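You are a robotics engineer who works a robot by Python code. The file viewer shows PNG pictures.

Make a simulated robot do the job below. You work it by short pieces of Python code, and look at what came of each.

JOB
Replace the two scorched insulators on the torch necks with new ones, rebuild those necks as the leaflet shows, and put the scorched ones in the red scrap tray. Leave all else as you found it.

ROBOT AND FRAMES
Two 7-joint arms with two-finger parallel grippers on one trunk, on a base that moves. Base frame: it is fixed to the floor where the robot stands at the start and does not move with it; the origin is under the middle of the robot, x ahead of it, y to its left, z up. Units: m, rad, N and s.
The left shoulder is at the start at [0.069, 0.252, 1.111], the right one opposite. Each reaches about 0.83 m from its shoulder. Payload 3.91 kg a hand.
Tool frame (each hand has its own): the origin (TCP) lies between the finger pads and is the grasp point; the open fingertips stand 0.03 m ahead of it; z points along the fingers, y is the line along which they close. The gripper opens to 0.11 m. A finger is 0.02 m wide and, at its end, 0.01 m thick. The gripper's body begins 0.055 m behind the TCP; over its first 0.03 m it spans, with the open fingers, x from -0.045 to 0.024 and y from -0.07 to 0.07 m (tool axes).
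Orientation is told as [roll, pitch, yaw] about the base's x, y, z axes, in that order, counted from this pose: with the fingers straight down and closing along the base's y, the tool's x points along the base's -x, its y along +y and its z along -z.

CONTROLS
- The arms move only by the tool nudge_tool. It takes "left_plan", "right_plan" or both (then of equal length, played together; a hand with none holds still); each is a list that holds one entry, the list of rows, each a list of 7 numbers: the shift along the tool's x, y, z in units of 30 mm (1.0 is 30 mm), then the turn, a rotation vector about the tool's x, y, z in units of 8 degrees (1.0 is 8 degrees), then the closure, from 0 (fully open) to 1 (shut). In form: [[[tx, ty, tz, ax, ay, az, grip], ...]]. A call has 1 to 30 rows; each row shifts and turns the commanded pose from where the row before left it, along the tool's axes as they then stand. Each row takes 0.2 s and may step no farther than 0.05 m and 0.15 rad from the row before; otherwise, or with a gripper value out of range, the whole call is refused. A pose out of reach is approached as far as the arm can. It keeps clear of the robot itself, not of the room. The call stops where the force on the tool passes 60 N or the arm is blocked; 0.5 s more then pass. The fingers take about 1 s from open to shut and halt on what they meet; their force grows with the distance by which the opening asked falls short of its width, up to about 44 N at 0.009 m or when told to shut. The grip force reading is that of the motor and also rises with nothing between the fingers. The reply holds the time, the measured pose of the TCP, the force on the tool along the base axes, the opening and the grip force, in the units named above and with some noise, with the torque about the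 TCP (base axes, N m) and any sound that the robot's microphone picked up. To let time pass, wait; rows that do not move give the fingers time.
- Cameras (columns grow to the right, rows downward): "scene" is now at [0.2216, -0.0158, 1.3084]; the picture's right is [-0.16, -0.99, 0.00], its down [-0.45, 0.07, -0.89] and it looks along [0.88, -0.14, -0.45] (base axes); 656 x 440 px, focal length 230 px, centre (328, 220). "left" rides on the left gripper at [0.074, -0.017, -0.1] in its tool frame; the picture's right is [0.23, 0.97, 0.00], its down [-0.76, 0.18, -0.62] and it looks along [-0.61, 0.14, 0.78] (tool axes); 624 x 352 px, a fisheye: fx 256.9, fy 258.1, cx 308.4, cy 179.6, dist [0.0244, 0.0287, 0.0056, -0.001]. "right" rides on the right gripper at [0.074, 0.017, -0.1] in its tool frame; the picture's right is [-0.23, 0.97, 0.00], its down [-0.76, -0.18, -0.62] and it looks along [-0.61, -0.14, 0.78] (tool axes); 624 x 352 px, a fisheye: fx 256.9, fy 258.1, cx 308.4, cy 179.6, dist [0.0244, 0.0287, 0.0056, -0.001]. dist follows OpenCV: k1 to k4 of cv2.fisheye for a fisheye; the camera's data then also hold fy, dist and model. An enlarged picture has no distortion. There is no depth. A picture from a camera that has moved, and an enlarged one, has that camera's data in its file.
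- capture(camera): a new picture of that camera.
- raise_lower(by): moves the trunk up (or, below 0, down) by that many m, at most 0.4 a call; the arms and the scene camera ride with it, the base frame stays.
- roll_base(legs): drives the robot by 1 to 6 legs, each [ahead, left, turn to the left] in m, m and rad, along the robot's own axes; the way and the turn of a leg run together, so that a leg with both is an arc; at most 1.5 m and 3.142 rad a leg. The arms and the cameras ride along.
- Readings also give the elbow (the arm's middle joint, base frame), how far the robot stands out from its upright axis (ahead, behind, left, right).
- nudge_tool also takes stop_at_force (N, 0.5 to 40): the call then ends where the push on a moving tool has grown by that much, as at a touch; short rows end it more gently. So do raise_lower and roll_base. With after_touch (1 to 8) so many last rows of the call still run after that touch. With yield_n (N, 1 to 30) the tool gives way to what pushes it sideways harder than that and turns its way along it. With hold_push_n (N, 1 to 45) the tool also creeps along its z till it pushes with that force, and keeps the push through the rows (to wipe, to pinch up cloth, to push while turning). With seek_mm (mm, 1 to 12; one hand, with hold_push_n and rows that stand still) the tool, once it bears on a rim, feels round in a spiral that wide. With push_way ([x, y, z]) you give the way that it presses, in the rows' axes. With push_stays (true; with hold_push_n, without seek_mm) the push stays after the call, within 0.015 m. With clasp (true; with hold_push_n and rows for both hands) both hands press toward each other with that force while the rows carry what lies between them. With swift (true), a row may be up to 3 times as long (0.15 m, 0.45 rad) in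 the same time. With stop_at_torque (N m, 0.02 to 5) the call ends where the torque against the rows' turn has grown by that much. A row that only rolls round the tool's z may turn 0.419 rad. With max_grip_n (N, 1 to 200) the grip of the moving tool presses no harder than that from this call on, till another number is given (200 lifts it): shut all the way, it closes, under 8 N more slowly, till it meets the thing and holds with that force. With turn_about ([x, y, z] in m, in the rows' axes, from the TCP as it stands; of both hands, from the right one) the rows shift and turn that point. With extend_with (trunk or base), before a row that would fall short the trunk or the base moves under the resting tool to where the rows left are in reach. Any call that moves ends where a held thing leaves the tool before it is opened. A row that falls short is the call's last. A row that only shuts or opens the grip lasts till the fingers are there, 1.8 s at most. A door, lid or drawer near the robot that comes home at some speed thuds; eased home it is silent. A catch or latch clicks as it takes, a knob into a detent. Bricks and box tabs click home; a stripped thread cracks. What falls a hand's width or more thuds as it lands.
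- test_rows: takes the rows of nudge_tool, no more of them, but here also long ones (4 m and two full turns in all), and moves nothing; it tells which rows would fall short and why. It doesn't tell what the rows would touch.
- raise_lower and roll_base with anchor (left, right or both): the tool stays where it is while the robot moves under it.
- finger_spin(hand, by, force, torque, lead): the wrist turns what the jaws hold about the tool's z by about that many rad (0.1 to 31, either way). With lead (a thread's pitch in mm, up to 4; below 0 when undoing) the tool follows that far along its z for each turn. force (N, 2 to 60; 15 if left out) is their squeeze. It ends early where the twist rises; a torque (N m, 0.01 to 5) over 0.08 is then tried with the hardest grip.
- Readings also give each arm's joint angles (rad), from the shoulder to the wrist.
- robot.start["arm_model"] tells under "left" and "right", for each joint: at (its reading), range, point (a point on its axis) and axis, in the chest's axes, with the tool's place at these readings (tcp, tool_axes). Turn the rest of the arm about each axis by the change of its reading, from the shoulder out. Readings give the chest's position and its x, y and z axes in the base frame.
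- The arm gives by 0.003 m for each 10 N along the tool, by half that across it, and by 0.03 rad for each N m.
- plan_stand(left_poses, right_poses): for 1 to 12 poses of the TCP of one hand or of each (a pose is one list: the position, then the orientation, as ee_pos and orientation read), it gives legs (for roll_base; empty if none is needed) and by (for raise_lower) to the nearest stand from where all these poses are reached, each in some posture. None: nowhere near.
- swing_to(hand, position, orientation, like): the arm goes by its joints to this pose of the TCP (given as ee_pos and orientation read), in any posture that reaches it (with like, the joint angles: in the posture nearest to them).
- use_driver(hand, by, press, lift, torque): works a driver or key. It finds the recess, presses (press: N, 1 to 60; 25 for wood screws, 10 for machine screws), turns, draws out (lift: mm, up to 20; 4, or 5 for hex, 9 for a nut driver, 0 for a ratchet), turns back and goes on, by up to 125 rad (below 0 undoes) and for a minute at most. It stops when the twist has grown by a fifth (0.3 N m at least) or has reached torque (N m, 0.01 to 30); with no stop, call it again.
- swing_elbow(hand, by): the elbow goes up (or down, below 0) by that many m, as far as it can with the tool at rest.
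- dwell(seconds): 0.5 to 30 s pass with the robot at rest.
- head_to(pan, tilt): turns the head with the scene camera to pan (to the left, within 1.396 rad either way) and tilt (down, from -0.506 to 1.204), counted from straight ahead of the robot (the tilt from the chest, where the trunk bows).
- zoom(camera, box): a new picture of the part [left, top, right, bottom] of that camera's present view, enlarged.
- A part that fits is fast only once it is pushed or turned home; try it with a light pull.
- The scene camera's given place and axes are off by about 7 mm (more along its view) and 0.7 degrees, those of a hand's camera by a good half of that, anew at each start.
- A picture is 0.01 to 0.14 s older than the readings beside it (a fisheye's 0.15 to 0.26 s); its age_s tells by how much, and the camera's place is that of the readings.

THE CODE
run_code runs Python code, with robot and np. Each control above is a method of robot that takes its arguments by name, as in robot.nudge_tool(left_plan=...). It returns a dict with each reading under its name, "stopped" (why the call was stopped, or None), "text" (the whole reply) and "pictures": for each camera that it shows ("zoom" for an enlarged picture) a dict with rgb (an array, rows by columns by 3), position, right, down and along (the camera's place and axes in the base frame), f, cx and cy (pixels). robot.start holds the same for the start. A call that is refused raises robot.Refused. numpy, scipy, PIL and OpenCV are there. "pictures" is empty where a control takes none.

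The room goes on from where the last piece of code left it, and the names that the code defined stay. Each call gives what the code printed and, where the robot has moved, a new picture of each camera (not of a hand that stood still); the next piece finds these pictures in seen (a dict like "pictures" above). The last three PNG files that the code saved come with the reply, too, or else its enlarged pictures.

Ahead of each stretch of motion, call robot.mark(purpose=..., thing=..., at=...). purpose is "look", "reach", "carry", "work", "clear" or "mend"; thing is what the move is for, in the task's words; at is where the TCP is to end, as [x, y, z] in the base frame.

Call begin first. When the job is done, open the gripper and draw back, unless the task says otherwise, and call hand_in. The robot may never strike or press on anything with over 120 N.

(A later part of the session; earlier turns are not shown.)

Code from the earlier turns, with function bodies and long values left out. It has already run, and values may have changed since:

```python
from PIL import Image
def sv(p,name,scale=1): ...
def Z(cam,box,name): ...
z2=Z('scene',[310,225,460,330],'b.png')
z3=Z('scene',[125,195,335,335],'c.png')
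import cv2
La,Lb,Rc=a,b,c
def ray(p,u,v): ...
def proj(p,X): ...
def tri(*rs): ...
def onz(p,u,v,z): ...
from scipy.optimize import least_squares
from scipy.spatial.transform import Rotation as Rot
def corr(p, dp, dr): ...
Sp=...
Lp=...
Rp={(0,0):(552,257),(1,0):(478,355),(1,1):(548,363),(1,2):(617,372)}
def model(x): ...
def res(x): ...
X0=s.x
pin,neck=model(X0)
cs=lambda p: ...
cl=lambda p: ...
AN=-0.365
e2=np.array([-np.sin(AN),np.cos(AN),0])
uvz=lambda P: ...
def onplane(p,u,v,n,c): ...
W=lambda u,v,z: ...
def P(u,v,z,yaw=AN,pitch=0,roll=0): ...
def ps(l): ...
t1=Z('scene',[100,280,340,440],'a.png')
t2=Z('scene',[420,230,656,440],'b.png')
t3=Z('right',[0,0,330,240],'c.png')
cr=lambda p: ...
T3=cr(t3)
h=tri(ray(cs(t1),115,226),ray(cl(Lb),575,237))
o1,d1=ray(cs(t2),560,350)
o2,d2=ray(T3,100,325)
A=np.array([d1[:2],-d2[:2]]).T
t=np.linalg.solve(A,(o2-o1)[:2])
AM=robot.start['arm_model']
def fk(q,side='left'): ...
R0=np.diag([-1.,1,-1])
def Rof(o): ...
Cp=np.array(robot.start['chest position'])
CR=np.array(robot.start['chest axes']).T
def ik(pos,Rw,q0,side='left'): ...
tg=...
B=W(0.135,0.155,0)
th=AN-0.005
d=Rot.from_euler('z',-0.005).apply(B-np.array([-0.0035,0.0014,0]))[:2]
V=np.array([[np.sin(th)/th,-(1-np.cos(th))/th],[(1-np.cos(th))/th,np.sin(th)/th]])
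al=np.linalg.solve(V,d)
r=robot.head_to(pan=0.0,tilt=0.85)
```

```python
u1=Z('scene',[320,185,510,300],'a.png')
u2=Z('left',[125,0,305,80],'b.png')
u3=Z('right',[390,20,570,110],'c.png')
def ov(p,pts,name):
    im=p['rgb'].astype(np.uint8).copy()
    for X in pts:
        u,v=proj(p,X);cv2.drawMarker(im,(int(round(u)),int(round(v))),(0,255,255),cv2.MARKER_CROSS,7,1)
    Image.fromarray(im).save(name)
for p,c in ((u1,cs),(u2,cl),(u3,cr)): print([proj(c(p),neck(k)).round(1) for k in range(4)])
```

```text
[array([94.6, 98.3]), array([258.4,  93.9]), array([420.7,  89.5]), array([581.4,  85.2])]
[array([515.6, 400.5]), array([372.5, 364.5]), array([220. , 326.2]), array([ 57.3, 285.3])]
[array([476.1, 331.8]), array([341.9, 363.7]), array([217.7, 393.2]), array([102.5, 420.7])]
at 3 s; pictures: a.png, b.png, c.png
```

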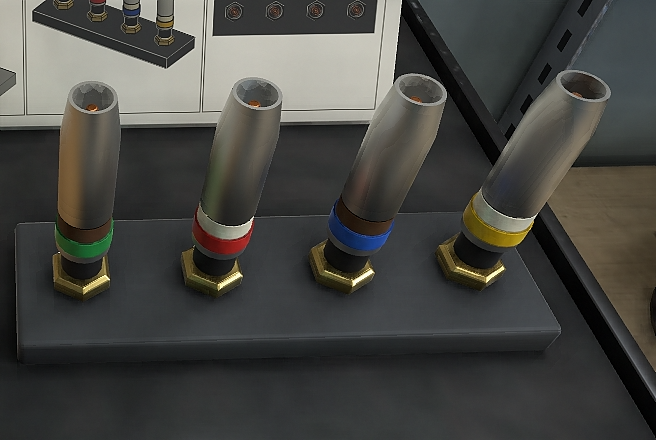

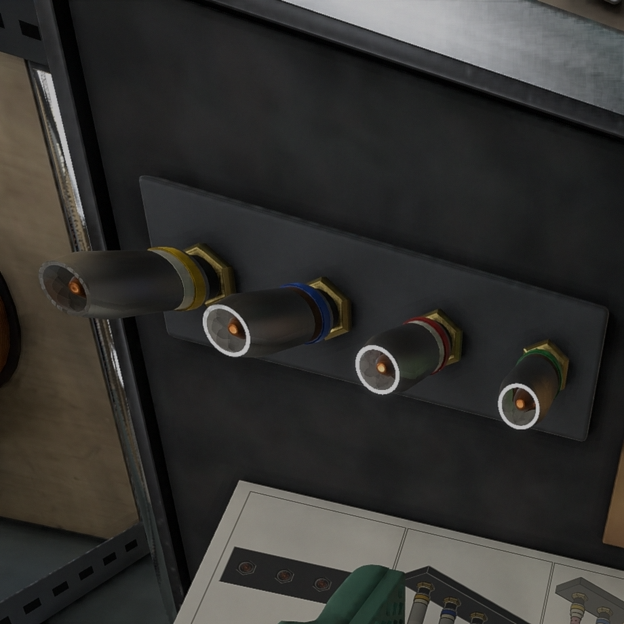

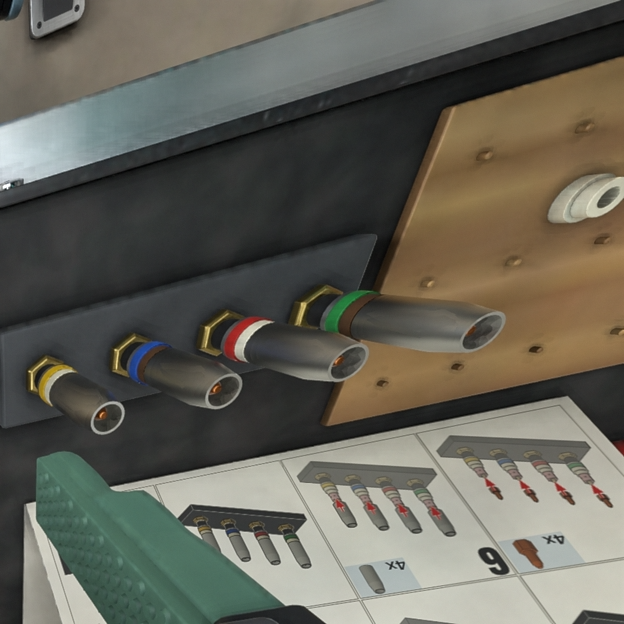

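```python
u4=Z('scene',[130,215,320,330],'a.png')
u5=Z('left',[300,0,480,140],'b.png')
u6=Z('scene',[135,145,245,215],'c.png')
for p,c in ((u4,cs),(u5,cl)):
    for i in range(3): print([tuple(proj(c(p),pin(i,j)).round(0)) for j in range(5)])
```

```text
[(np.float64(557.0), np.float64(308.0)), (np.float64(437.0), np.float64(311.0)), (np.float64(317.0), np.float64(315.0)), (np.float64(196.0), np.float64(318.0)), (np.float64(74.0), np.float64(322.0))]
[(np.float64(568.0), np.float64(178.0)), (np.float64(463.0), np.float64(181.0)), (np.float64(357.0), np.float64(184.0)), (np.float64(251.0), np.float64(187.0)), (np.float64(145.0), np.float64(190.0))]
[(np.float64(577.0), np.float64(77.0)), (np.float64(483.0), np.float64(79.0)), (np.float64(389.0), np.float64(82.0)), (np.float64(295.0), np.float64(84.0)), (np.float64(200.0), np.float64(86.0))]
[(np.float64(101.0), np.float64(187.0)), (np.float64(190.0), np.float64(214.0)), (np.float64(275.0), np.float64(239.0)), (np.float64(357.0), np.float64(264.0)), (np.float64(436.0), np.float64(288.0))]
[(np.float64(68.0), np.float64(322.0)), (np.float64(148.0), np.float64(343.0)), (np.float64(226.0), np.float64(364.0)), (np.float64(301.0), np.float64(384.0)), (np.float64(373.0), np.float64(403.0))]
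[(np.float64(41.0), np.float64(431.0)), (np.float64(114.0), np.float64(448.0)), (np.float64(185.0), np.float64(466.0)), (np.float64(254.0), np.float64(482.0)), (np.float64(321.0), np.float64(498.0))]
at 3 s; pictures: a.png, b.png, c.png
```

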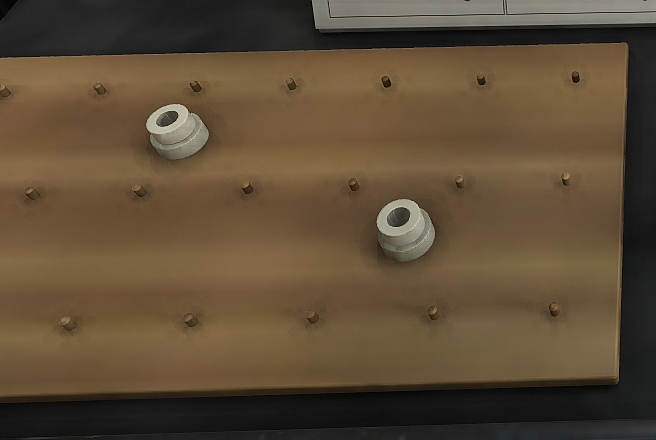

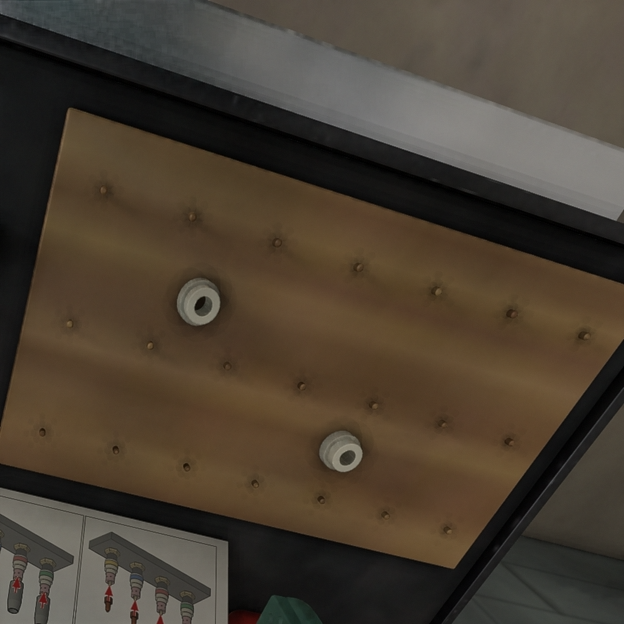

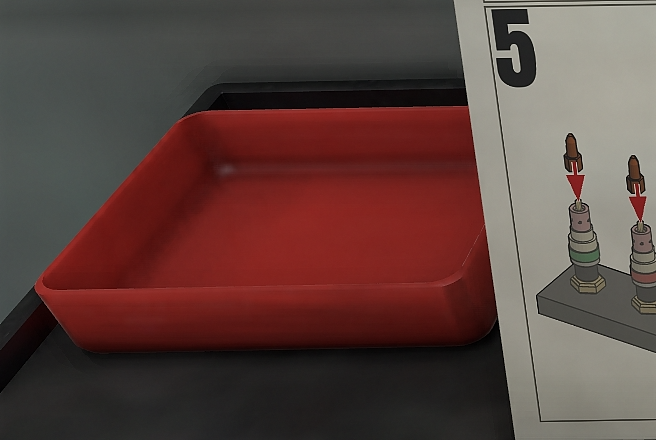

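```python
OBS=[] # (pic, cam, stand, key, uv)
def add(p,cam,st,key,uv,sig=1.0): OBS.append((p,cam,st,key,np.array(uv,float),sig))
for i in range(3):
    for j,uv in enumerate(Sp[i]): add(z3,'s',0,('pin',i,j),uv)
    for j,uv in enumerate(Lp[i]): add(Lb,'l',0,('pin',i,j),uv)
for (i,j),uv in Rp.items(): add(Rc,'r',0,('pin',i,j),uv)
for k,uv in enumerate([(125,64),(265,78),(412,95),(567,111)]): add(z2,'s',0,('neck',k),uv)
for k,uv in {3:(135,291),2:(267,358),1:(383,417)}.items(): add(La,'l',0,('neck',k),uv)
for k,uv in {3:(154,397),0:(505,437)}.items(): add(Rc,'r',0,('neck',k),uv)
add(z3,'s',0,('A',),(432,271));add(Lb,'l',0,('A',),(248,295));add(z3,'s',0,('B',),(317,199));add(Lb,'l',0,('B',),(344,437))
for k,uv in enumerate([(93,96),(257,93),(421,89),(583,85)]): add(u1,'s',1,('neck',k),uv)
for k,uv in enumerate([(519,406),(377.5,369),(226.5,330.5),(63.5,289)]): add(u2,'l',1,('neck',k),uv)
for k,uv in enumerate([(484,331),(349,361.5),(223.5,391),(107.5,417.5)]): add(u3,'r',1,('neck',k),uv)
S2=[[(554,309),(433,313),(312,317),(191,320),(68,323)],[(566,179),(460,182),(353,185),(247,188),(139,190),(31,193)],[(575,77),(481,79),(386,81),(291,84),(196,86),(100,89)]]
L2=[[(103,190),(192,216),(277,243),(359,267),(437,291),(512,314),(584,336)],[(70,324),(150,345),(227,366),(302,386),(374,405),(443,424),(510,442)],[(42,432),(116,450),(186,467),(255,483),(321,499),(386,515),(447,530)]]
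for i in range(3):
    for j,uv in enumerate(S2[i]): add(u4,'s',1,('pin',i,j),uv)
    for j,uv in enumerate(L2[i]): add(u5,'l',1,('pin',i,j),uv)
for (i,j),uv in {(0,0):(485,155),(0,1):(585,127),(1,0):(428,284),(1,1):(514,262),(1,2):(602,240),(2,0):(383,384),(2,1):(458,367),(2,2):(536,349)}.items(): add(u3,'r',1,('pin',i,j),uv)
add(u4,'s',1,('A',),(398.5,217));add(u5,'l',1,('A',),(203.5,306));add(u4,'s',1,('B',),(167,118));add(u5,'l',1,('B',),(347,457))
def point(x,key):
    pin_,neck_=model(x)
    if key[0]=='pin':return pin_(key[1],key[2])
    if key[0]=='neck':return neck_(key[1])
    if key[0]=='A':return np.array([x[29],x[30],x[33]])
    if key[0]=='B':return np.array([x[31],x[32],x[33]])
CI={'s':0,'l':6,'r':12}
def res2(x):
    r=[];cache={}
    for p,cam,st,key,uv,sig in OBS:
        if id(p) not in cache: c=CI[cam];cache[id(p)]=corr(p,x[c:c+3],x[c+3:c+6])
        X=point(x,key)
        if st==0: X=Rot.from_euler('z',x[36]).apply(X)+np.array([x[34],x[35],0])
        r+=list((proj(cache[id(p)],X)-uv)/sig)
    r+=list(x[0:3]/0.005)+list(x[3:6]/0.008)+list(x[6:9]/0.0025)+list(x[9:12]/0.004)+list(x[12:15]/0.0025)+list(x[15:18]/0.004)+list(x[34:36]/0.002)+[x[36]/0.003]
    return np.array(r)
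x1=np.r_[X0,0.5968,0.0622,0.6995,0.1575,0.984,0,0,0]
s=least_squares(res2,x1,x_scale=0.01);X1=s.x
print(X1,np.sqrt(np.mean(s.fun**2)),np.abs(s.fun).max())
cov=np.linalg.inv(s.jac.T@s.jac);print(np.sqrt(np.diag(cov)))
for key in [('neck',0),('neck',2),('pin',0,0),('pin',1,1),('A',),('B',)]:print(key,point(X1,key),uvz(point(X1,key)))
for i in range(4):
    r=robot.capture(camera='left');print(r['pictures']['left']['position'],r['pictures']['left']['along'],r.get('left_ee_pos'),r.get('left_orientation'))
print(r.keys())
```

```text
[-0.0006 -0.005  -0.0085  0.003  -0.0018  0.0048 -0.0041  0.0001 -0.0066 -0.0009  0.0049 -0.0024  0.0031  0.0053  0.0067 -0.004  -0.0046 -0.0009
  0.5405  0.0099  0.9767 -0.3695  0.0643  0.0494  0.5667 -0.0849  1.0962 -0.3663  0.0594  0.5984  0.06    0.6964  0.1531  0.993  -0.0019 -0.0011
  0.0007] 0.6200129676297332 2.6858508441746487
[0.0018 0.0012 0.0011 0.002  0.0021 0.0012 0.0017 0.0017 0.001  0.0013 0.0017 0.0014 0.0018 0.0015 0.0013 0.0015 0.0019 0.0015 0.0018 0.0016 0.0026
 0.0018 0.0004 0.0003 0.0019 0.0015 0.0018 0.0022 0.0004 0.0022 0.0018 0.0028 0.0023 0.0026 0.001  0.0007 0.0008]
('neck', 0) [ 0.5667 -0.0849  1.0962] [0.5597 0.123  1.0962]
('neck', 2) [ 0.5241 -0.1959  1.0962] [0.5596 0.0041 1.0962]
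('pin', 0, 0) [0.5405 0.0099 0.9767] [0.5013 0.2022 0.9767]
('pin', 1, 1) [0.6182 0.0328 0.9767] [0.5658 0.2513 0.9767]
('A',) [0.5984 0.06   0.993 ] [0.5376 0.2696 0.993 ]
('B',) [0.6964 0.1531 0.993 ] [0.5959 0.3916 0.993 ]
[ 0.5234 -0.0258  1.3965] [ 0.6181 -0.0879 -0.7811] None None
[ 0.5234 -0.0258  1.3965] [ 0.6181 -0.0879 -0.7811] None None
[ 0.5234 -0.0258  1.3965] [ 0.6181 -0.0879 -0.7811] None None
[ 0.5234 -0.0258  1.3965] [ 0.6181 -0.0879 -0.7811] None None
dict_keys(['stopped', 'text', 'taken', 'pictures'])
at 3 s; pictures: none, as the robot has not moved
```

```python
LOG=[]
ST={'pos':np.array([0.5974,-0.0373,1.297]),'R':Rof([0,0,-0.369]),'g':0.0}
YAW=-0.367;RW=Rof([0,0,YAW])
gap2g=lambda w:float(np.clip(1-w/0.11,0,1))
def path_samples(pts,vmax,rad=0.03,n=None):
    pts=[np.array(p,float) for p in pts];dense=[pts[0]]
    for i in range(1,len(pts)-1):
        a,b,c=pts[i-1],pts[i],pts[i+1]
        l1=np.linalg.norm(b-a);l2=np.linalg.norm(c-b)
        rr=rad[i-1] if isinstance(rad,(list,tuple)) else rad
        r1=min(rr,l1*(1 if i==1 else .5));r2=min(rr,l2*(1 if i==len(pts)-2 else .5))
        p0=b+(a-b)/max(l1,1e-9)*r1;p2=b+(c-b)/max(l2,1e-9)*r2
        for t in np.linspace(0,1,12):dense.append((1-t)**2*p0+2*t*(1-t)*b+t*t*p2)
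    dense.append(pts[-1]);dense=np.array(dense)
    s=np.r_[0,np.cumsum(np.linalg.norm(np.diff(dense,axis=0),axis=1)+1e-12)];L=s[-1]
    if n is None:n=int(min(28,max(2,np.ceil(L/(vmax*0.2)*1.5))))
    t=np.arange(1,n+1)/n;f=3*t*t-2*t**3
    return np.array([np.interp(f*L,s,dense[:,k]) for k in range(3)]).T,f
def rows_for(pts,gap=None,R=None,vmax=0.15,rad=0.03,n=None,hold=0,gfrac=(0,1)):
    S,f=path_samples([ST['pos']]+list(pts),vmax,rad,n)
    R1=ST['R'] if R is None else R;rv=Rot.from_matrix(ST['R'].T@R1).as_rotvec()
    g0=ST['g'];g1=g0 if gap is None else gap2g(gap)
    rows=[];p=ST['pos'];Rc_=ST['R'];fp=0
    for X,ff in zip(S,f):
        dr=rv*(ff-fp);gg=g0+(g1-g0)*np.clip((ff-gfrac[0])/(gfrac[1]-gfrac[0]),0,1)
        rows.append([float(v) for v in np.r_[Rc_.T@(X-p)/0.03,dr/np.radians(8),gg]])
        Rc_=Rc_@Rot.from_rotvec(dr).as_matrix();p=X;fp=ff
    rows+=[[0,0,0,0,0,0,g1]]*hold
    return rows,p,Rc_,g1
def show(r):
    Pm=np.array(r['left_ee_pos']);F=np.array(r['left_wrist_force'])
    print('t',r['time_s'],'uvz',uvz(Pm),'cmd',uvz(ST['pos']),'ori',np.array(r['left_orientation'])-[0,0,YAW],'F(uvz)',uvz(F).round(1),'M',uvz(np.array(r['left_moment'])).round(2),'gap',r['left_finger_gap'],'gf',r['left_grip_force'],'stop',r['stopped'])
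    extra=[l for l in r['text'].split('\n') if not l.startswith(('left_','right_','time_s','trunk','robot x','stands','chest','head'))]
    if extra:print(extra)
def go(pts,gap=None,R=None,vmax=0.15,rad=0.03,n=None,hold=0,gfrac=(0,1),**kw):
    rows,p,Rc_,g1=rows_for(pts,gap,R,vmax,rad,n,hold,gfrac)
    r=robot.nudge_tool(left_plan=[rows],**kw);LOG.append(r)
    ST.update(pos=p,R=Rc_,g=g1)
    show(r)
    if r['stopped']: ST['pos']=np.array(r['left_ee_pos'])
    return r
def mk(purpose,thing,at): robot.mark(purpose=purpose,thing=thing,at=[round(float(v),4) for v in at])
T=W(0.5597,0.123,1.15)
rows,_,_,_=rows_for([T],gap=0.046,R=RW)
print(robot.test_rows(left_plan=[rows])['text'])
mk('reach','nozzle of the green neck',W(0.5597,0.123,1.075))
r=go([W(0.5597,0.123,1.19),T],gap=0.046,R=RW,hold=1)
print(r['text']);print(r['pictures'].keys())
```

```text
every row is in reach
t 5.3 uvz [0.5614 0.123  1.1499] cmd [0.5597 0.123  1.15  ] ori [ 0.002 -0.003 -0.002] F(uvz) [ 0.4 -0.3 -0.3] M [0.03 0.03 0.  ] gap 0.0454 gf 0.0 stop None
["left joints allow a turn about the tool's z of: [1.396, -2.094]"]
time_s: 5.3
left_ee_pos: [0.5683, -0.0855, 1.1499]
left_orientation: [0.002, -0.003, -0.369]
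left_wrist_force: [0.3, -0.4, -0.3]
left_moment: [0.04, 0.02, 0.0]
left_finger_gap: 0.0454
left_grip_force: 0.0
left_joint angles: [2.635, 0.131, -1.548, 1.518, -1.021, 1.688, -1.712]
left_elbow: [0.6121, 0.2171, 1.2906]
right_ee_pos: [0.4135, -0.3683, 1.2663]
right_orientation: [-0.001, -0.001, -0.37]
right_wrist_force: [-0.1, 0.4, 0.2]
right_moment: [0.01, -0.04, -0.02]
right_finger_gap: 0.1102
right_grip_force: 0.1
right_joint angles: [0.398, 2.34, 0.637, 1.67, 2.419, -1.841, 0.525]
right_elbow: [0.121, -0.3923, 1.3533]
left joints allow a turn about the tool's z of: [1.396, -2.094]
trunk travel left (down, up): [-0.375, 0.139]
robot x, y, heading: [0.1866, 0.0958, -0.367]
stands out: [0.466, 0.299, 0.324, 0.559]
chest position: [0.2343, 0.0753, 1.1213]
chest axes: [[0.816, -0.3167, -0.4836], [0.3618, 0.9323, 0.0], [0.4509, -0.175, 0.8753]]
head pan, tilt: [-0.026, 0.792]
dict_keys([])
at 5 s; pictures: scene, left
```

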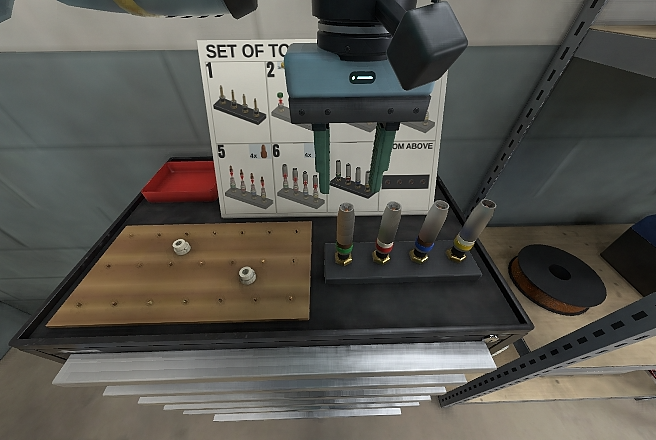

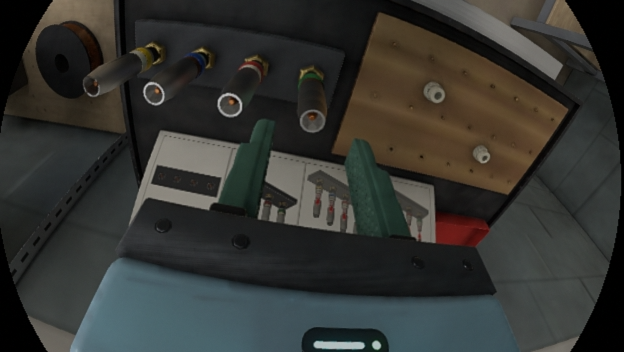

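```python
v1=Z('left',[130,30,350,150],'a.png')
v2=Z('left',[360,20,540,190],'b.png')
v3=Z('left',[240,90,390,190],'c.png')
cs=lambda p:corr(p,X1[0:3],X1[3:6]);cl=lambda p:corr(p,X1[6:9],X1[9:12]);cr=lambda p:corr(p,X1[12:15],X1[15:18])
print([proj(cl(v1),point(X1,('neck',k))).round(1) for k in range(4)])
for i in range(3): print([proj(cl(v2),point(X1,('pin',i,j))).round(0).tolist() for j in range(6)])
print(proj(cl(v2),point(X1,('A',))),proj(cl(v2),point(X1,('B',))))
def toolpose(p):
    # TCP pose implied by the nominal left camera data
    Mc=np.array([p['right'],p['down'],p['along']],float).T
    R=Mc@CT.T;U,_,Vt=np.linalg.svd(R);R=U@Vt
    return np.array(p['position'])-R@CO,R
p0=robot.start['pictures']['left'];Rs=Rof(robot.start['left_orientation'])
CT=Rs.T@np.array([p0['right'],p0['down'],p0['along']]).T;CO=Rs.T@(p0['position']-np.array(robot.start['left_ee_pos']));print(CT,CO)
for p,rr in ((v1,r),(u2,dict(left_ee_pos=[0.5974,-0.0373,1.297],left_orientation=[0,0,-0.369]))):
    Rs=Rof(rr['left_orientation']);print(Rs.T@(p['position']-np.array(rr['left_ee_pos'])),(Rs.T@np.array([p['right'],p['down'],p['along']]).T).ravel())
```

```text
[array([531.4, 439.5]), array([331.9, 396.2]), array([110.1, 348.1]), array([-138.1,  294.3])]
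[[98.0, 234.0], [194.0, 263.0], [286.0, 290.0], [372.0, 315.0], [454.0, 339.0], [531.0, 362.0]]
[[40.0, 371.0], [125.0, 392.0], [206.0, 412.0], [283.0, 431.0], [357.0, 449.0], [427.0, 467.0]]
[[-3.0, 474.0], [73.0, 490.0], [146.0, 506.0], [215.0, 521.0], [282.0, 535.0], [346.0, 549.0]]
[199.6362 359.1635] [326.3631 503.3311]
[[ 0.2256 -0.762  -0.607 ]
 [ 0.9743  0.1783  0.1381]
 [ 0.003  -0.6225  0.7825]] [ 0.0742 -0.0155 -0.1008]
[ 0.0749 -0.0173 -0.0999] [ 0.2293 -0.761  -0.6067  0.9734  0.1799  0.1424  0.0008 -0.6233  0.782 ]
[ 0.0732 -0.016  -0.0995] [ 0.2269 -0.7607 -0.6082  0.9739  0.1777  0.141   0.001  -0.6243  0.7811]
at 5 s; pictures: a.png, b.png, c.png
```

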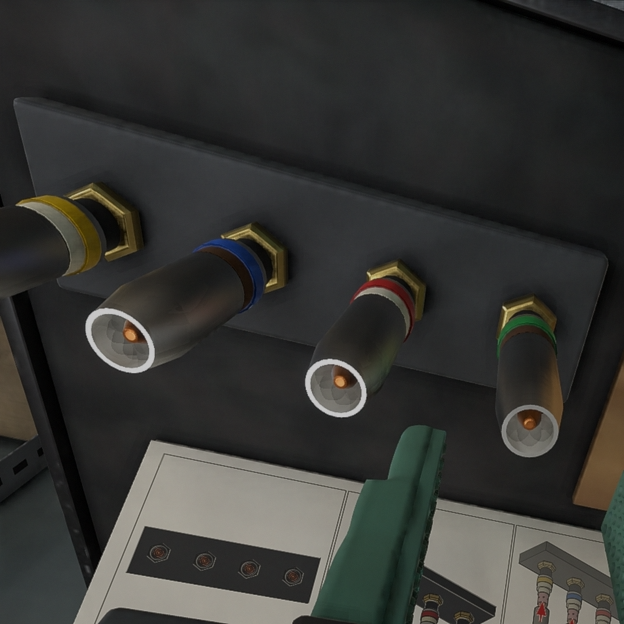

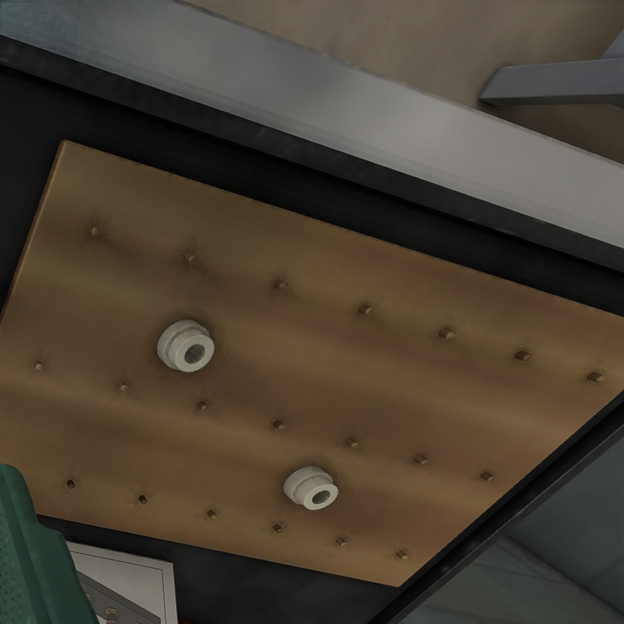

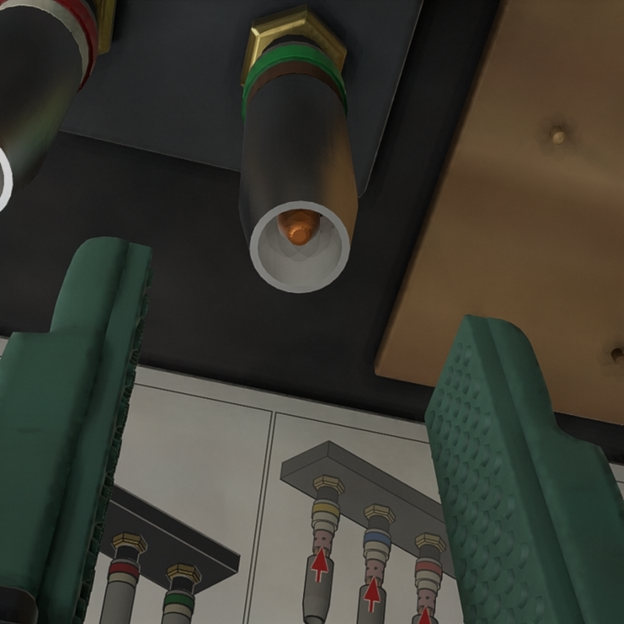

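```python
CO=np.array([0.074,-0.0168,-0.1]);CT=np.array([[0.2272,0.9738,0],[-0.7605,0.1775,-0.6240],[-0.6077,0.1418,0.7814]]).T
for k,uv in {0:(530,431),1:(336,387.5),2:(120.5,340)}.items(): add(v1,'l',1,('neck',k),uv,0.7)
add(v3,'l',1,('neck',0),(299.5,246.5),1.0)
L3=[[(95,232),(191,260),(281,286),(366,310),(447,334),(523,356),(595,377)],[(39,366),(124,387),(203,406),(279,425),(352,443),(421,460),(487,477)],[None,(71,484),(143,499),(211,515),(279,528),(341,542),(402,554)]]
for i in range(3):
    for j,uv in enumerate(L3[i]):
        if uv: add(v2,'l',1,('pin',i,j),uv)
add(v2,'l',1,('A',),(195,353));add(v2,'l',1,('B',),(321,497))
FO=[(v3,0.0454,1,-1,(151,247)),(v3,0.0454,1,1,(467,315)),(v3,0.0454,-1,1,(425,416)),(Lb,0.11,1,1,(547,304)),(Lb,0.11,-1,1,(504,372)),(La,0.11,1,-1,(497,385))]
def res3(x):
    r=list(res2(x[:37]))
    for p,gap,sx,sy,uv in FO:
        t,R=toolpose(p);X=t+R@np.array([sx*x[37],sy*(gap/2+x[38]),x[39]])
        r+=list((proj(corr(p,x[6:9],x[9:12]),X)-uv)/2.0)
    r+=[(x[37]-0.01)/0.002,x[38]/0.001,(x[39]-0.03)/0.0007]
    return np.array(r)
s=least_squares(res3,np.r_[X1,0.01,0,0.03],x_scale=0.01);X2=s.x
print(X2,np.sqrt(np.mean(s.fun**2)),np.abs(s.fun).max());print(s.fun[-15:])
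cov=np.linalg.inv(s.jac.T@s.jac);print(np.sqrt(np.diag(cov)))
for key in [('neck',0),('neck',2),('pin',0,0),('pin',1,1),('A',),('B',)]:print(key,point(X2,key),uvz(point(X2,key)))
print('tcp',uvz(toolpose(v3)[0]),toolpose(v3)[1])
```

```text
[-0.0024  0.0002 -0.0067  0.0016 -0.0039  0.0057 -0.0042  0.0004 -0.0033 -0.      0.0098  0.0012 -0.0013  0.0038  0.0109 -0.0035 -0.0048 -0.0006
  0.5431  0.0133  0.9634 -0.3693  0.0658  0.0508  0.5698 -0.0844  1.086  -0.3674  0.0605  0.6026  0.0646  0.7034  0.1605  0.9798  0.0012 -0.0003
 -0.0008  0.0093  0.001   0.0288] 0.8731299340550528 4.520494857793064
[ 0.2937 -0.0061 -0.3635 -0.5148  0.7967 -1.3068 -0.9866 -0.3907  0.5964  1.4966 -0.0925 -0.6043 -0.3633  0.957  -1.728 ]
[0.0007 0.0006 0.0008 0.0018 0.0018 0.0011 0.0002 0.0004 0.0008 0.0008 0.0011 0.001  0.0008 0.0008 0.001  0.0014 0.0017 0.0014 0.0005 0.0003 0.0009
 0.0015 0.0001 0.0001 0.0005 0.0002 0.0008 0.0018 0.0001 0.0007 0.0004 0.0009 0.0006 0.001  0.0003 0.0005 0.0008 0.0002 0.0002 0.0006]
('neck', 0) [ 0.5698 -0.0844  1.086 ] [0.5624 0.1246 1.086 ]
('neck', 2) [ 0.5264 -0.1973  1.086 ] [0.5621 0.0036 1.086 ]
('pin', 0, 0) [0.5431 0.0133 0.9634] [0.5026 0.2063 0.9634]
('pin', 1, 1) [0.6229 0.0369 0.9634] [0.5687 0.2568 0.9634]
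('A',) [0.6026 0.0646 0.9798] [0.5398 0.2754 0.9798]
('B',) [0.7034 0.1605 0.9798] [0.5998 0.401  0.9798]
tcp [0.5604 0.1226 1.1497] [[-0.9335  0.3586  0.0023]
 [ 0.3586  0.9335  0.0002]
 [-0.0021  0.001  -1.    ]]
at 5 s; pictures: none, as the robot has not moved
```

```python
names={id(z3):'z3',id(z2):'z2',id(La):'La',id(Lb):'Lb',id(Rc):'Rc',id(u1):'u1',id(u2):'u2',id(u3):'u3',id(u4):'u4',id(u5):'u5',id(v1):'v1',id(v2):'v2',id(v3):'v3'}
rr=s.fun[:2*len(OBS)].reshape(-1,2)
for n in names:
    e=np.array([rr[i] for i,o in enumerate(OBS) if id(o[0])==n]);print(names[n],e.mean(0).round(1),np.abs(e).max().round(1),e.round(1).tolist() if len(e)<6 else '')
def corrf(p,c,fs):
    q=corr(p,c[:3],c[3:6]);q['f']=p['f']*(1+fs);return q
def res4(x,usef=1):
    r=[];cache={}
    for p,cam,st,key,uv,sig in OBS:
        if id(p) not in cache:
            c=CI[cam];q=corrf(p,x[c:c+6],x[40+c//6])
            if any(p is w for w in (v1,v2,v3)): q=corr(q,x[43:46],x[46:49])
            cache[id(p)]=q
        X=point(x,key)
        if st==0: X=Rot.from_euler('z',x[36]).apply(X)+np.array([x[34],x[35],0])
        r+=list((proj(cache[id(p)],X)-uv)/sig)
    r+=list(x[0:3]/0.005)+list(x[3:6]/0.008)+list(x[6:9]/0.0025)+list(x[9:12]/0.004)+list(x[12:15]/0.0025)+list(x[15:18]/0.004)+list(x[34:36]/0.002)+[x[36]/0.003]
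    for p,gap,sx,sy,uv in FO:
        t,R=toolpose(p);X=t+R@np.array([sx*x[37],sy*(gap/2+x[38]),x[39]])
        r+=list((proj(corrf(p,x[6:12],x[41]),X)-uv)/2.0)
    r+=[(x[37]-0.01)/0.002,x[38]/0.001,(x[39]-0.03)/0.0007]+list(x[40:43]/SF)+list(x[43:46]/SP)+list(x[46:49]/(SP*2))
    return np.array(r)
for SF,SP in ((0.01,1e-5),(1e-5,0.001),(0.01,0.001)):
    s=least_squares(res4,np.r_[X2,np.zeros(9)],x_scale=0.01);X3=s.x
    print(SF,SP,'chi2',(s.fun**2).sum().round(1),np.abs(s.fun).max().round(1));print(X3)
    for key in [('neck',0),('neck',2),('pin',1,1),('A',)]:print(key,uvz(point(X3,key)),end=' ')
    print()
```

```text
z3 [-0.1 -0.1] 1.8 
z2 [2.6 0.2] 3.2 [[2.7, 0.2], [2.1, 0.9], [2.3, -0.5], [3.2, 0.0]]
La [1.6 0.9] 2.2 [[2.2, 1.2], [1.8, 1.1], [0.7, 0.5]]
Lb [0.1 0.2] 1.6 
Rc [0.5 0. ] 2.7 
u1 [-1.6  0.3] 2.9 [[-0.3, 1.2], [-0.7, 0.1], [-2.3, 0.0], [-2.9, -0.0]]
u2 [ 1.  -1.3] 1.7 [[0.7, -1.6], [0.8, -0.9], [0.7, -1.2], [1.7, -1.3]]
u3 [-0.3 -0. ] 1.4 
u4 [-0.2 -0. ] 1.0 
u5 [ 0.1 -0.5] 1.3 
v1 [-1.4  0.5] 4.5 [[1.3, -0.3], [-1.0, 0.9], [-4.5, 0.9]]
v2 [-0.4  0.5] 1.5 
v3 [2.  0.3] 2.0 [[2.0, 0.3]]
0.01 1e-05 chi2 212.4 4.7
[-0.0047  0.0012  0.0002  0.0023  0.0028  0.0062 -0.004   0.0002 -0.0036  0.0013  0.0087  0.0018 -0.0016  0.0031  0.0118 -0.003  -0.0053  0.0002
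  0.5433  0.0133  0.9623 -0.3709  0.0658  0.0507  0.57   -0.0844  1.0848 -0.369   0.0606  0.6028  0.0645  0.7037  0.1601  0.9786  0.001  -0.0011
  0.0001  0.0093  0.001   0.0294 -0.0191  0.0047 -0.0005 -0.      0.      0.     -0.     -0.      0.    ]
('neck', 0) [0.5626 0.1246 1.0848] ('neck', 2) [0.5621 0.0033 1.0848] ('pin', 1, 1) [0.5688 0.2567 0.9623] ('A',) [0.5401 0.2754 0.9786] 
1e-05 0.001 chi2 153.4 3.6
[-0.0012 -0.0033 -0.007   0.0015 -0.0028  0.0053 -0.0034  0.     -0.0049 -0.0022  0.0055 -0.0022  0.001   0.005   0.009  -0.0043 -0.005  -0.0007
  0.5425  0.0111  0.9703 -0.3691  0.065   0.05    0.5687 -0.0852  1.0915 -0.3675  0.06    0.6009  0.0616  0.7003  0.1561  0.9867 -0.0002 -0.0005
  0.0002  0.0094  0.0013  0.0293 -0.      0.      0.     -0.0004  0.0022 -0.0027 -0.002  -0.0011  0.0002]
('neck', 0) [0.5617 0.1234 1.0915] ('neck', 2) [0.5614 0.0035 1.0915] ('pin', 1, 1) [0.568  0.2537 0.9703] ('A',) [0.5393 0.2721 0.9867] 
0.01 0.001 chi2 139.0 4.1
[-0.0028 -0.0014 -0.0019  0.0025  0.0011  0.0054 -0.0034 -0.0002 -0.0045 -0.0018  0.0057 -0.0017 -0.0006  0.0045  0.0102 -0.0043 -0.0053 -0.0004
  0.5431  0.0115  0.9667 -0.3696  0.0653  0.0503  0.5695 -0.0853  1.0886 -0.3681  0.0604  0.6019  0.0623  0.7019  0.1572  0.9832  0.0005 -0.0009
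  0.0006  0.0094  0.0012  0.0296 -0.0136  0.0027  0.0001 -0.0004  0.0015 -0.002  -0.0022 -0.0014 -0.    ]
('neck', 0) [0.5624 0.1235 1.0886] ('neck', 2) [0.562  0.0028 1.0886] ('pin', 1, 1) [0.5688 0.2545 0.9667] ('A',) [0.54   0.273  0.9832]
at 5 s; pictures: none, as the robot has not moved
```

```python
CAL=X3[6:12].copy();FS=X3[41]
cl=lambda p:corrf(p,CAL,FS);cs=lambda p:corrf(p,X3[0:6],X3[40]);cr=lambda p:corrf(p,X3[12:18],X3[42])
def local(p,X):  # true point -> coordinates consistent with this hand pose
    q=corr(cl(p),X3[43:46],X3[46:49]);Mq=np.array([q['right'],q['down'],q['along']]).T
    c=cl(p);Mc=np.array([c['right'],c['down'],c['along']]).T
    return c['position']+Mc@Mq.T@(X-q['position'])
for key in [('neck',0),('neck',2),('pin',0,1),('pin',1,1),('pin',2,1),('A',),('B',)]:print(key,uvz(local(v3,point(X3,key))))
t,R=toolpose(v3);print('tcp',uvz(t),R.T@(local(v3,point(X3,('neck',0)))-t))
for z in (1.083,1.086,1.089): print(uvz(onz(cl(v3),299.5,246.5,z)))
w=Z('scene',[300,120,410,275],'a.png')
```

```text
('neck', 0) [0.562  0.1242 1.0859]
('neck', 2) [0.5617 0.0034 1.0859]
('pin', 0, 1) [0.5026 0.2555 0.9643]
('pin', 1, 1) [0.5679 0.2552 0.9641]
('pin', 2, 1) [0.6333 0.255  0.964 ]
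('A',) [0.5392 0.2737 0.9806]
('B',) [0.5986 0.3981 0.9806]
tcp [0.5604 0.1226 1.1497] [-0.0014  0.0015  0.0637]
[0.5634 0.1243 1.083 ]
[0.562 0.124 1.086]
[0.5606 0.1236 1.089 ]
at 5 s; pictures: a.png
```

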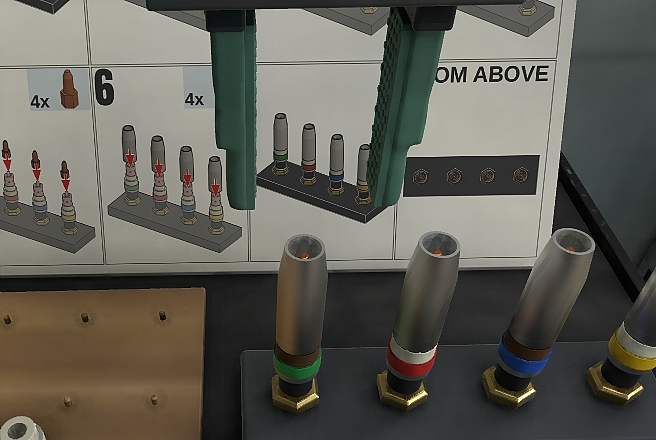

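```python
mk('reach','nozzle of the green neck',W(0.5613,0.1245,1.07))
r=go([W(0.5613,0.1245,1.07)],gap=0.036,vmax=0.1,hold=1)
def tcp():
    p=robot.capture(camera='left')['pictures']['left'];t,R=toolpose(p);return t,R
t,R=tcp();print(uvz(t),Rot.from_matrix(R@RW.T).as_rotvec())
h1=Z('left',[245,100,375,230],'a.png')
w=Z('scene',[305,190,395,275],'b.png')
```

```text
t 6.9 uvz [0.5624 0.1259 1.0712] cmd [0.5613 0.1245 1.07  ] ori [ 0.002 -0.003 -0.002] F(uvz) [ 0.6 -0.5  0.2] M [ 0.02 -0.02  0.05] gap 0.0368 gf 0.1 stop None
["left joints allow a turn about the tool's z of: [1.396, -4.887]"]
[0.563  0.1256 1.0709] [ 0.0005 -0.0044  0.0017]
at 7 s; pictures: scene, left, a.png, b.png
```

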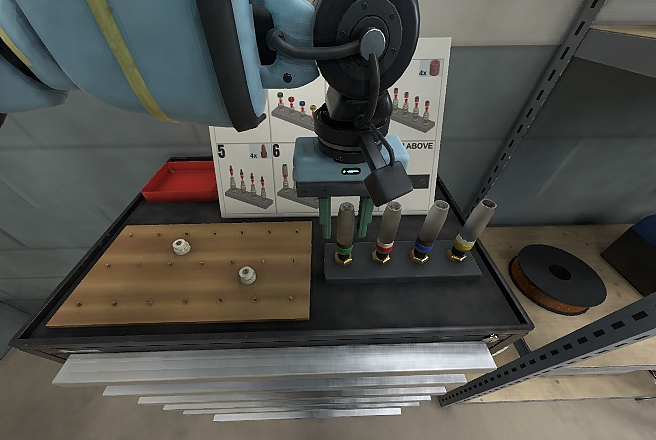

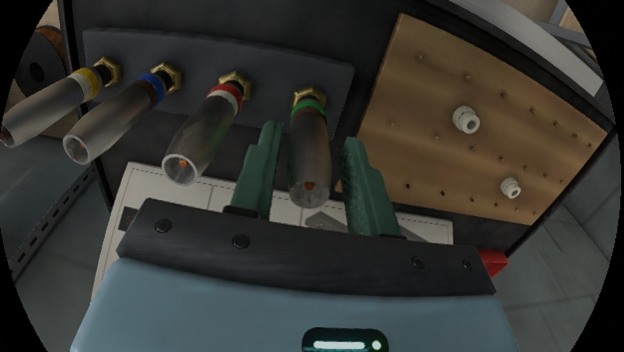

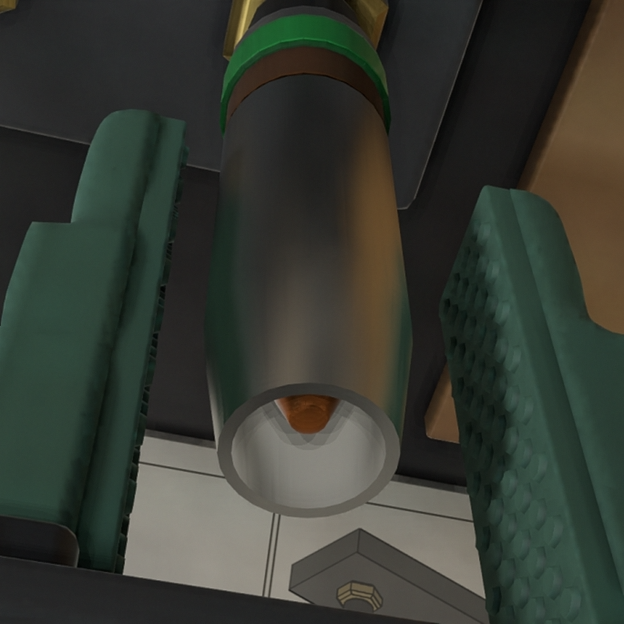

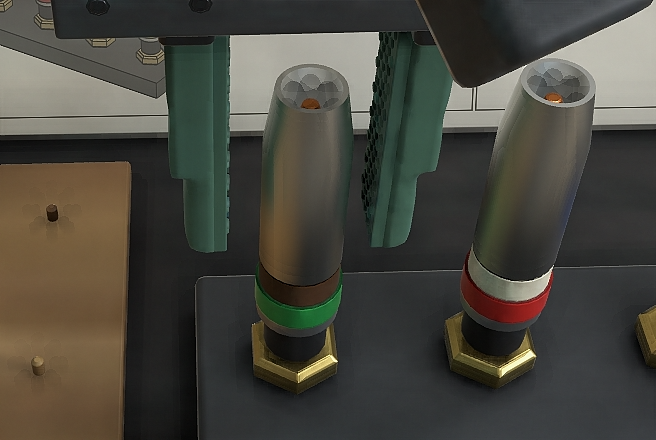

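```python
def circ(c,r,z=None,n=90):
    a=np.linspace(0,2*np.pi,n,endpoint=False);c=np.array(c,float)
    return np.c_[c[0]+r*np.cos(a),c[1]+r*np.sin(a),np.full(n,c[2] if z is None else z)]
def projn(p,Xs):
    d=np.array(Xs)-p['position'];c=np.c_[d@p['right'],d@p['down'],d@p['along']]
    return np.c_[p['cx']+p['f']*c[:,0]/c[:,2],p['cy']+p['f']*c[:,1]/c[:,2]]
def ovc(p,circs,name,sc=1.5):
    im=cv2.resize(p['rgb'].astype(np.uint8),None,fx=sc,fy=sc,interpolation=cv2.INTER_CUBIC)
    for C in circs:
        for u,v in (projn(p,C)+0.5)*sc-0.5: cv2.circle(im,(int(round(u)),int(round(v))),0,(0,255,255),-1)
    Image.fromarray(im).save(name)
def fitcirc(p,pts,r=None,z=None,x0=None):
    # horizontal circle through picture points; give r or z
    def un(x): return (x[0],x[1],x[2],r) if r is not None else (x[0],x[1],z,x[2])
    def f(x):
        cx,cy,cz,rr=un(x);return [np.hypot(*(onz(p,u,v,cz)[:2]-[cx,cy]))-rr for u,v in pts]
    s=least_squares(f,[x0[0],x0[1],x0[2] if r is not None else 0.008],x_scale=0.001);o=un(s.x)
    return np.array(o[:3]),o[3],np.abs(s.fun).max()
X,e=tri(ray(cl(v3),299.5,246.5),ray(cl(h1),308.5,449));print(uvz(X),e)
for p,pts in ((h1,[(217,448),(400,452),(308,383),(308,517)]),(v3,[(249,246),(350,247),(300,201),(299,293)])):
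  for z in (1.083,1.086,1.089):
    c,rr,e=fitcirc(cl(p),pts,z=z,x0=X);t,R=toolpose(p);print(uvz(c),round(rr,5),e.round(5),R.T@(c-t))
t,R=toolpose(h1)
for sx,sy,uv in((1,-1,(186,122)),(1,1,(484,186)),(-1,1,(440,312))):
    print(uv,proj(cl(h1),t+R@np.array([sx*X3[37],sy*(0.0365/2+X3[38]),X3[39]])))
ovc(cl(h1),[circ(X,0.009),circ(X,0.0113,X[2]-0.063),circ(X,0.0113,X[2]-0.02)],'a.png')
```

```text
[0.5601 0.1232 1.09  ] [0.0002, 0.0002]
[0.5669 0.1247 1.083 ] 0.0095 6e-05 [-0.004  -0.0009 -0.0121]
[0.5643 0.124  1.086 ] 0.00918 6e-05 [-0.0013 -0.0016 -0.0151]
[0.5616 0.1234 1.089 ] 0.00887 6e-05 [ 0.0013 -0.0022 -0.0181]
[0.5638 0.1244 1.083 ] 0.00922 6e-05 [-0.0032  0.0018  0.0667]
[0.5624 0.124  1.086 ] 0.00905 6e-05 [-0.0018  0.0014  0.0637]
[0.5609 0.1236 1.089 ] 0.00889 6e-05 [-0.0004  0.001   0.0607]
(186, 122) [184.8715 121.1664]
(484, 186) [486.2924 185.8482]
(440, 312) [441.7229 303.5528]
at 7 s; pictures: a.png
```

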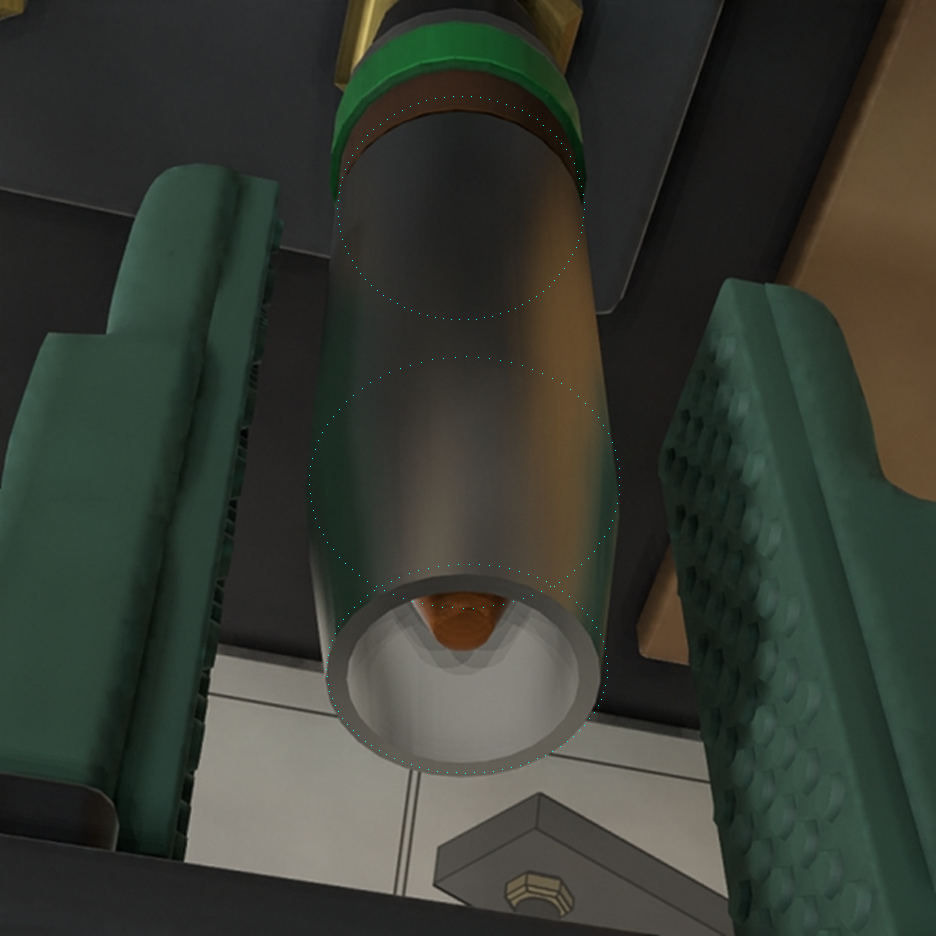

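```python
mk('reach','nozzle of the green neck',W(0.560,0.1225,1.07))
r=go([W(0.560,0.1225,1.07)],gap=0.028,n=2,max_grip_n=20)
t,R=tcp();print(uvz(t),Rot.from_matrix(R@RW.T).as_rotvec())
def grip(gap,hold=0,**kw):
    g=gap2g(gap);r=robot.nudge_tool(left_plan=[[[0,0,0,0,0,0,g]]*(1+hold)],**kw);ST['g']=g;LOG.append(r);show(r);return r
if abs(t@e2-0.1235)<0.0009:
    r=grip(0.0,hold=2)
    t,R=tcp();print(uvz(t),Rot.from_matrix(R@RW.T).as_rotvec())
h2=Z('left',[245,100,375,230],'a.png')
```

```text
t 7.5 uvz [0.5609 0.1232 1.0707] cmd [0.56   0.1225 1.07  ] ori [ 0.002 -0.003 -0.002] F(uvz) [ 0.7 -0.3  0.4] M [-0.02  0.02  0.01] gap 0.0276 gf 0.1 stop None
["left joints allow a turn about the tool's z of: [1.396, -4.887]"]
[0.5614 0.1227 1.07  ] [-0.0007 -0.0045 -0.0014]
t 8.7 uvz [0.5607 0.1233 1.0707] cmd [0.56   0.1225 1.07  ] ori [ 0.002 -0.003 -0.002] F(uvz) [-0.4 -0.   0.3] M [ 0.02  0.01 -0.03] gap 0.0233 gf 17.5 stop None
["left joints allow a turn about the tool's z of: [1.396, -4.887]"]
[0.5613 0.1228 1.0702] [-0.0009 -0.0046 -0.0014]
at 9 s; pictures: scene, left, a.png
```

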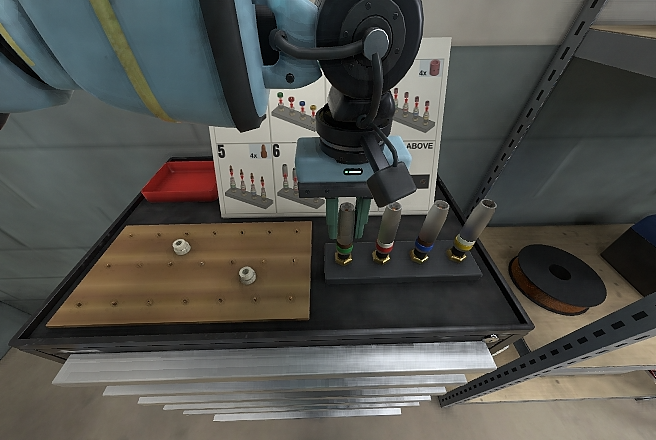

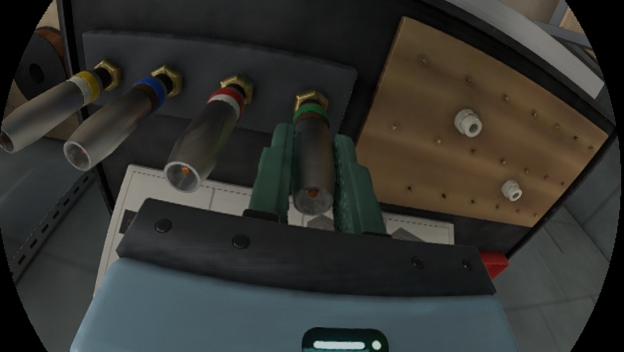

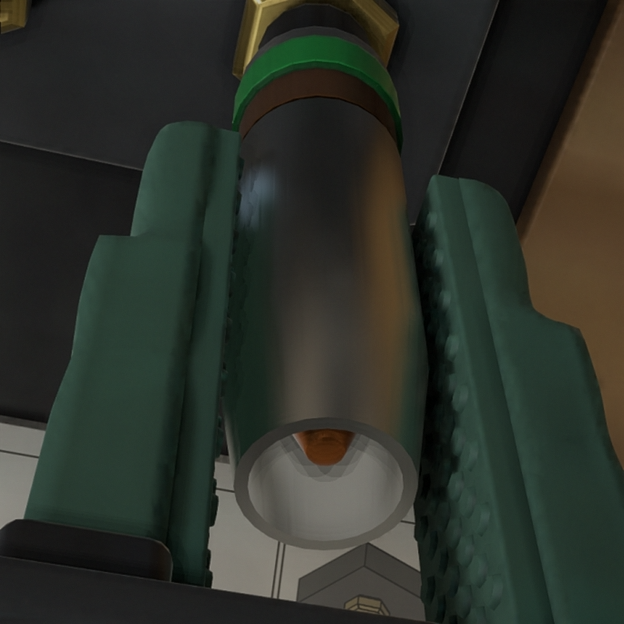

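```python
GN=dict(cmd=ST['pos'].copy(),act=tcp()[0])
mk('work','nozzle of the green neck',W(0.560,0.1225,1.145))
r=go([W(0.560,0.1225,1.085)],n=4,stop_at_force=12)
t,R=tcp();print(uvz(t),Rot.from_matrix(R@RW.T).as_rotvec())
h3=Z('left',[245,80,375,210],'a.png')
w=Z('scene',[305,190,395,275],'b.png')
```

```text
t 10.0 uvz [0.5613 0.1243 1.0883] cmd [0.56   0.1225 1.085 ] ori [ 0.    -0.005  0.002] F(uvz) [ 0.8  0.2 -3.3] M [ 0.04 -0.05  0.03] gap 0.0233 gf 16.8 stop None
["left joints allow a turn about the tool's z of: [1.396, -4.887]"]
[0.561  0.1248 1.0882] [-0.0021 -0.0037  0.0004]
at 10 s; pictures: scene, left, a.png, b.png
```

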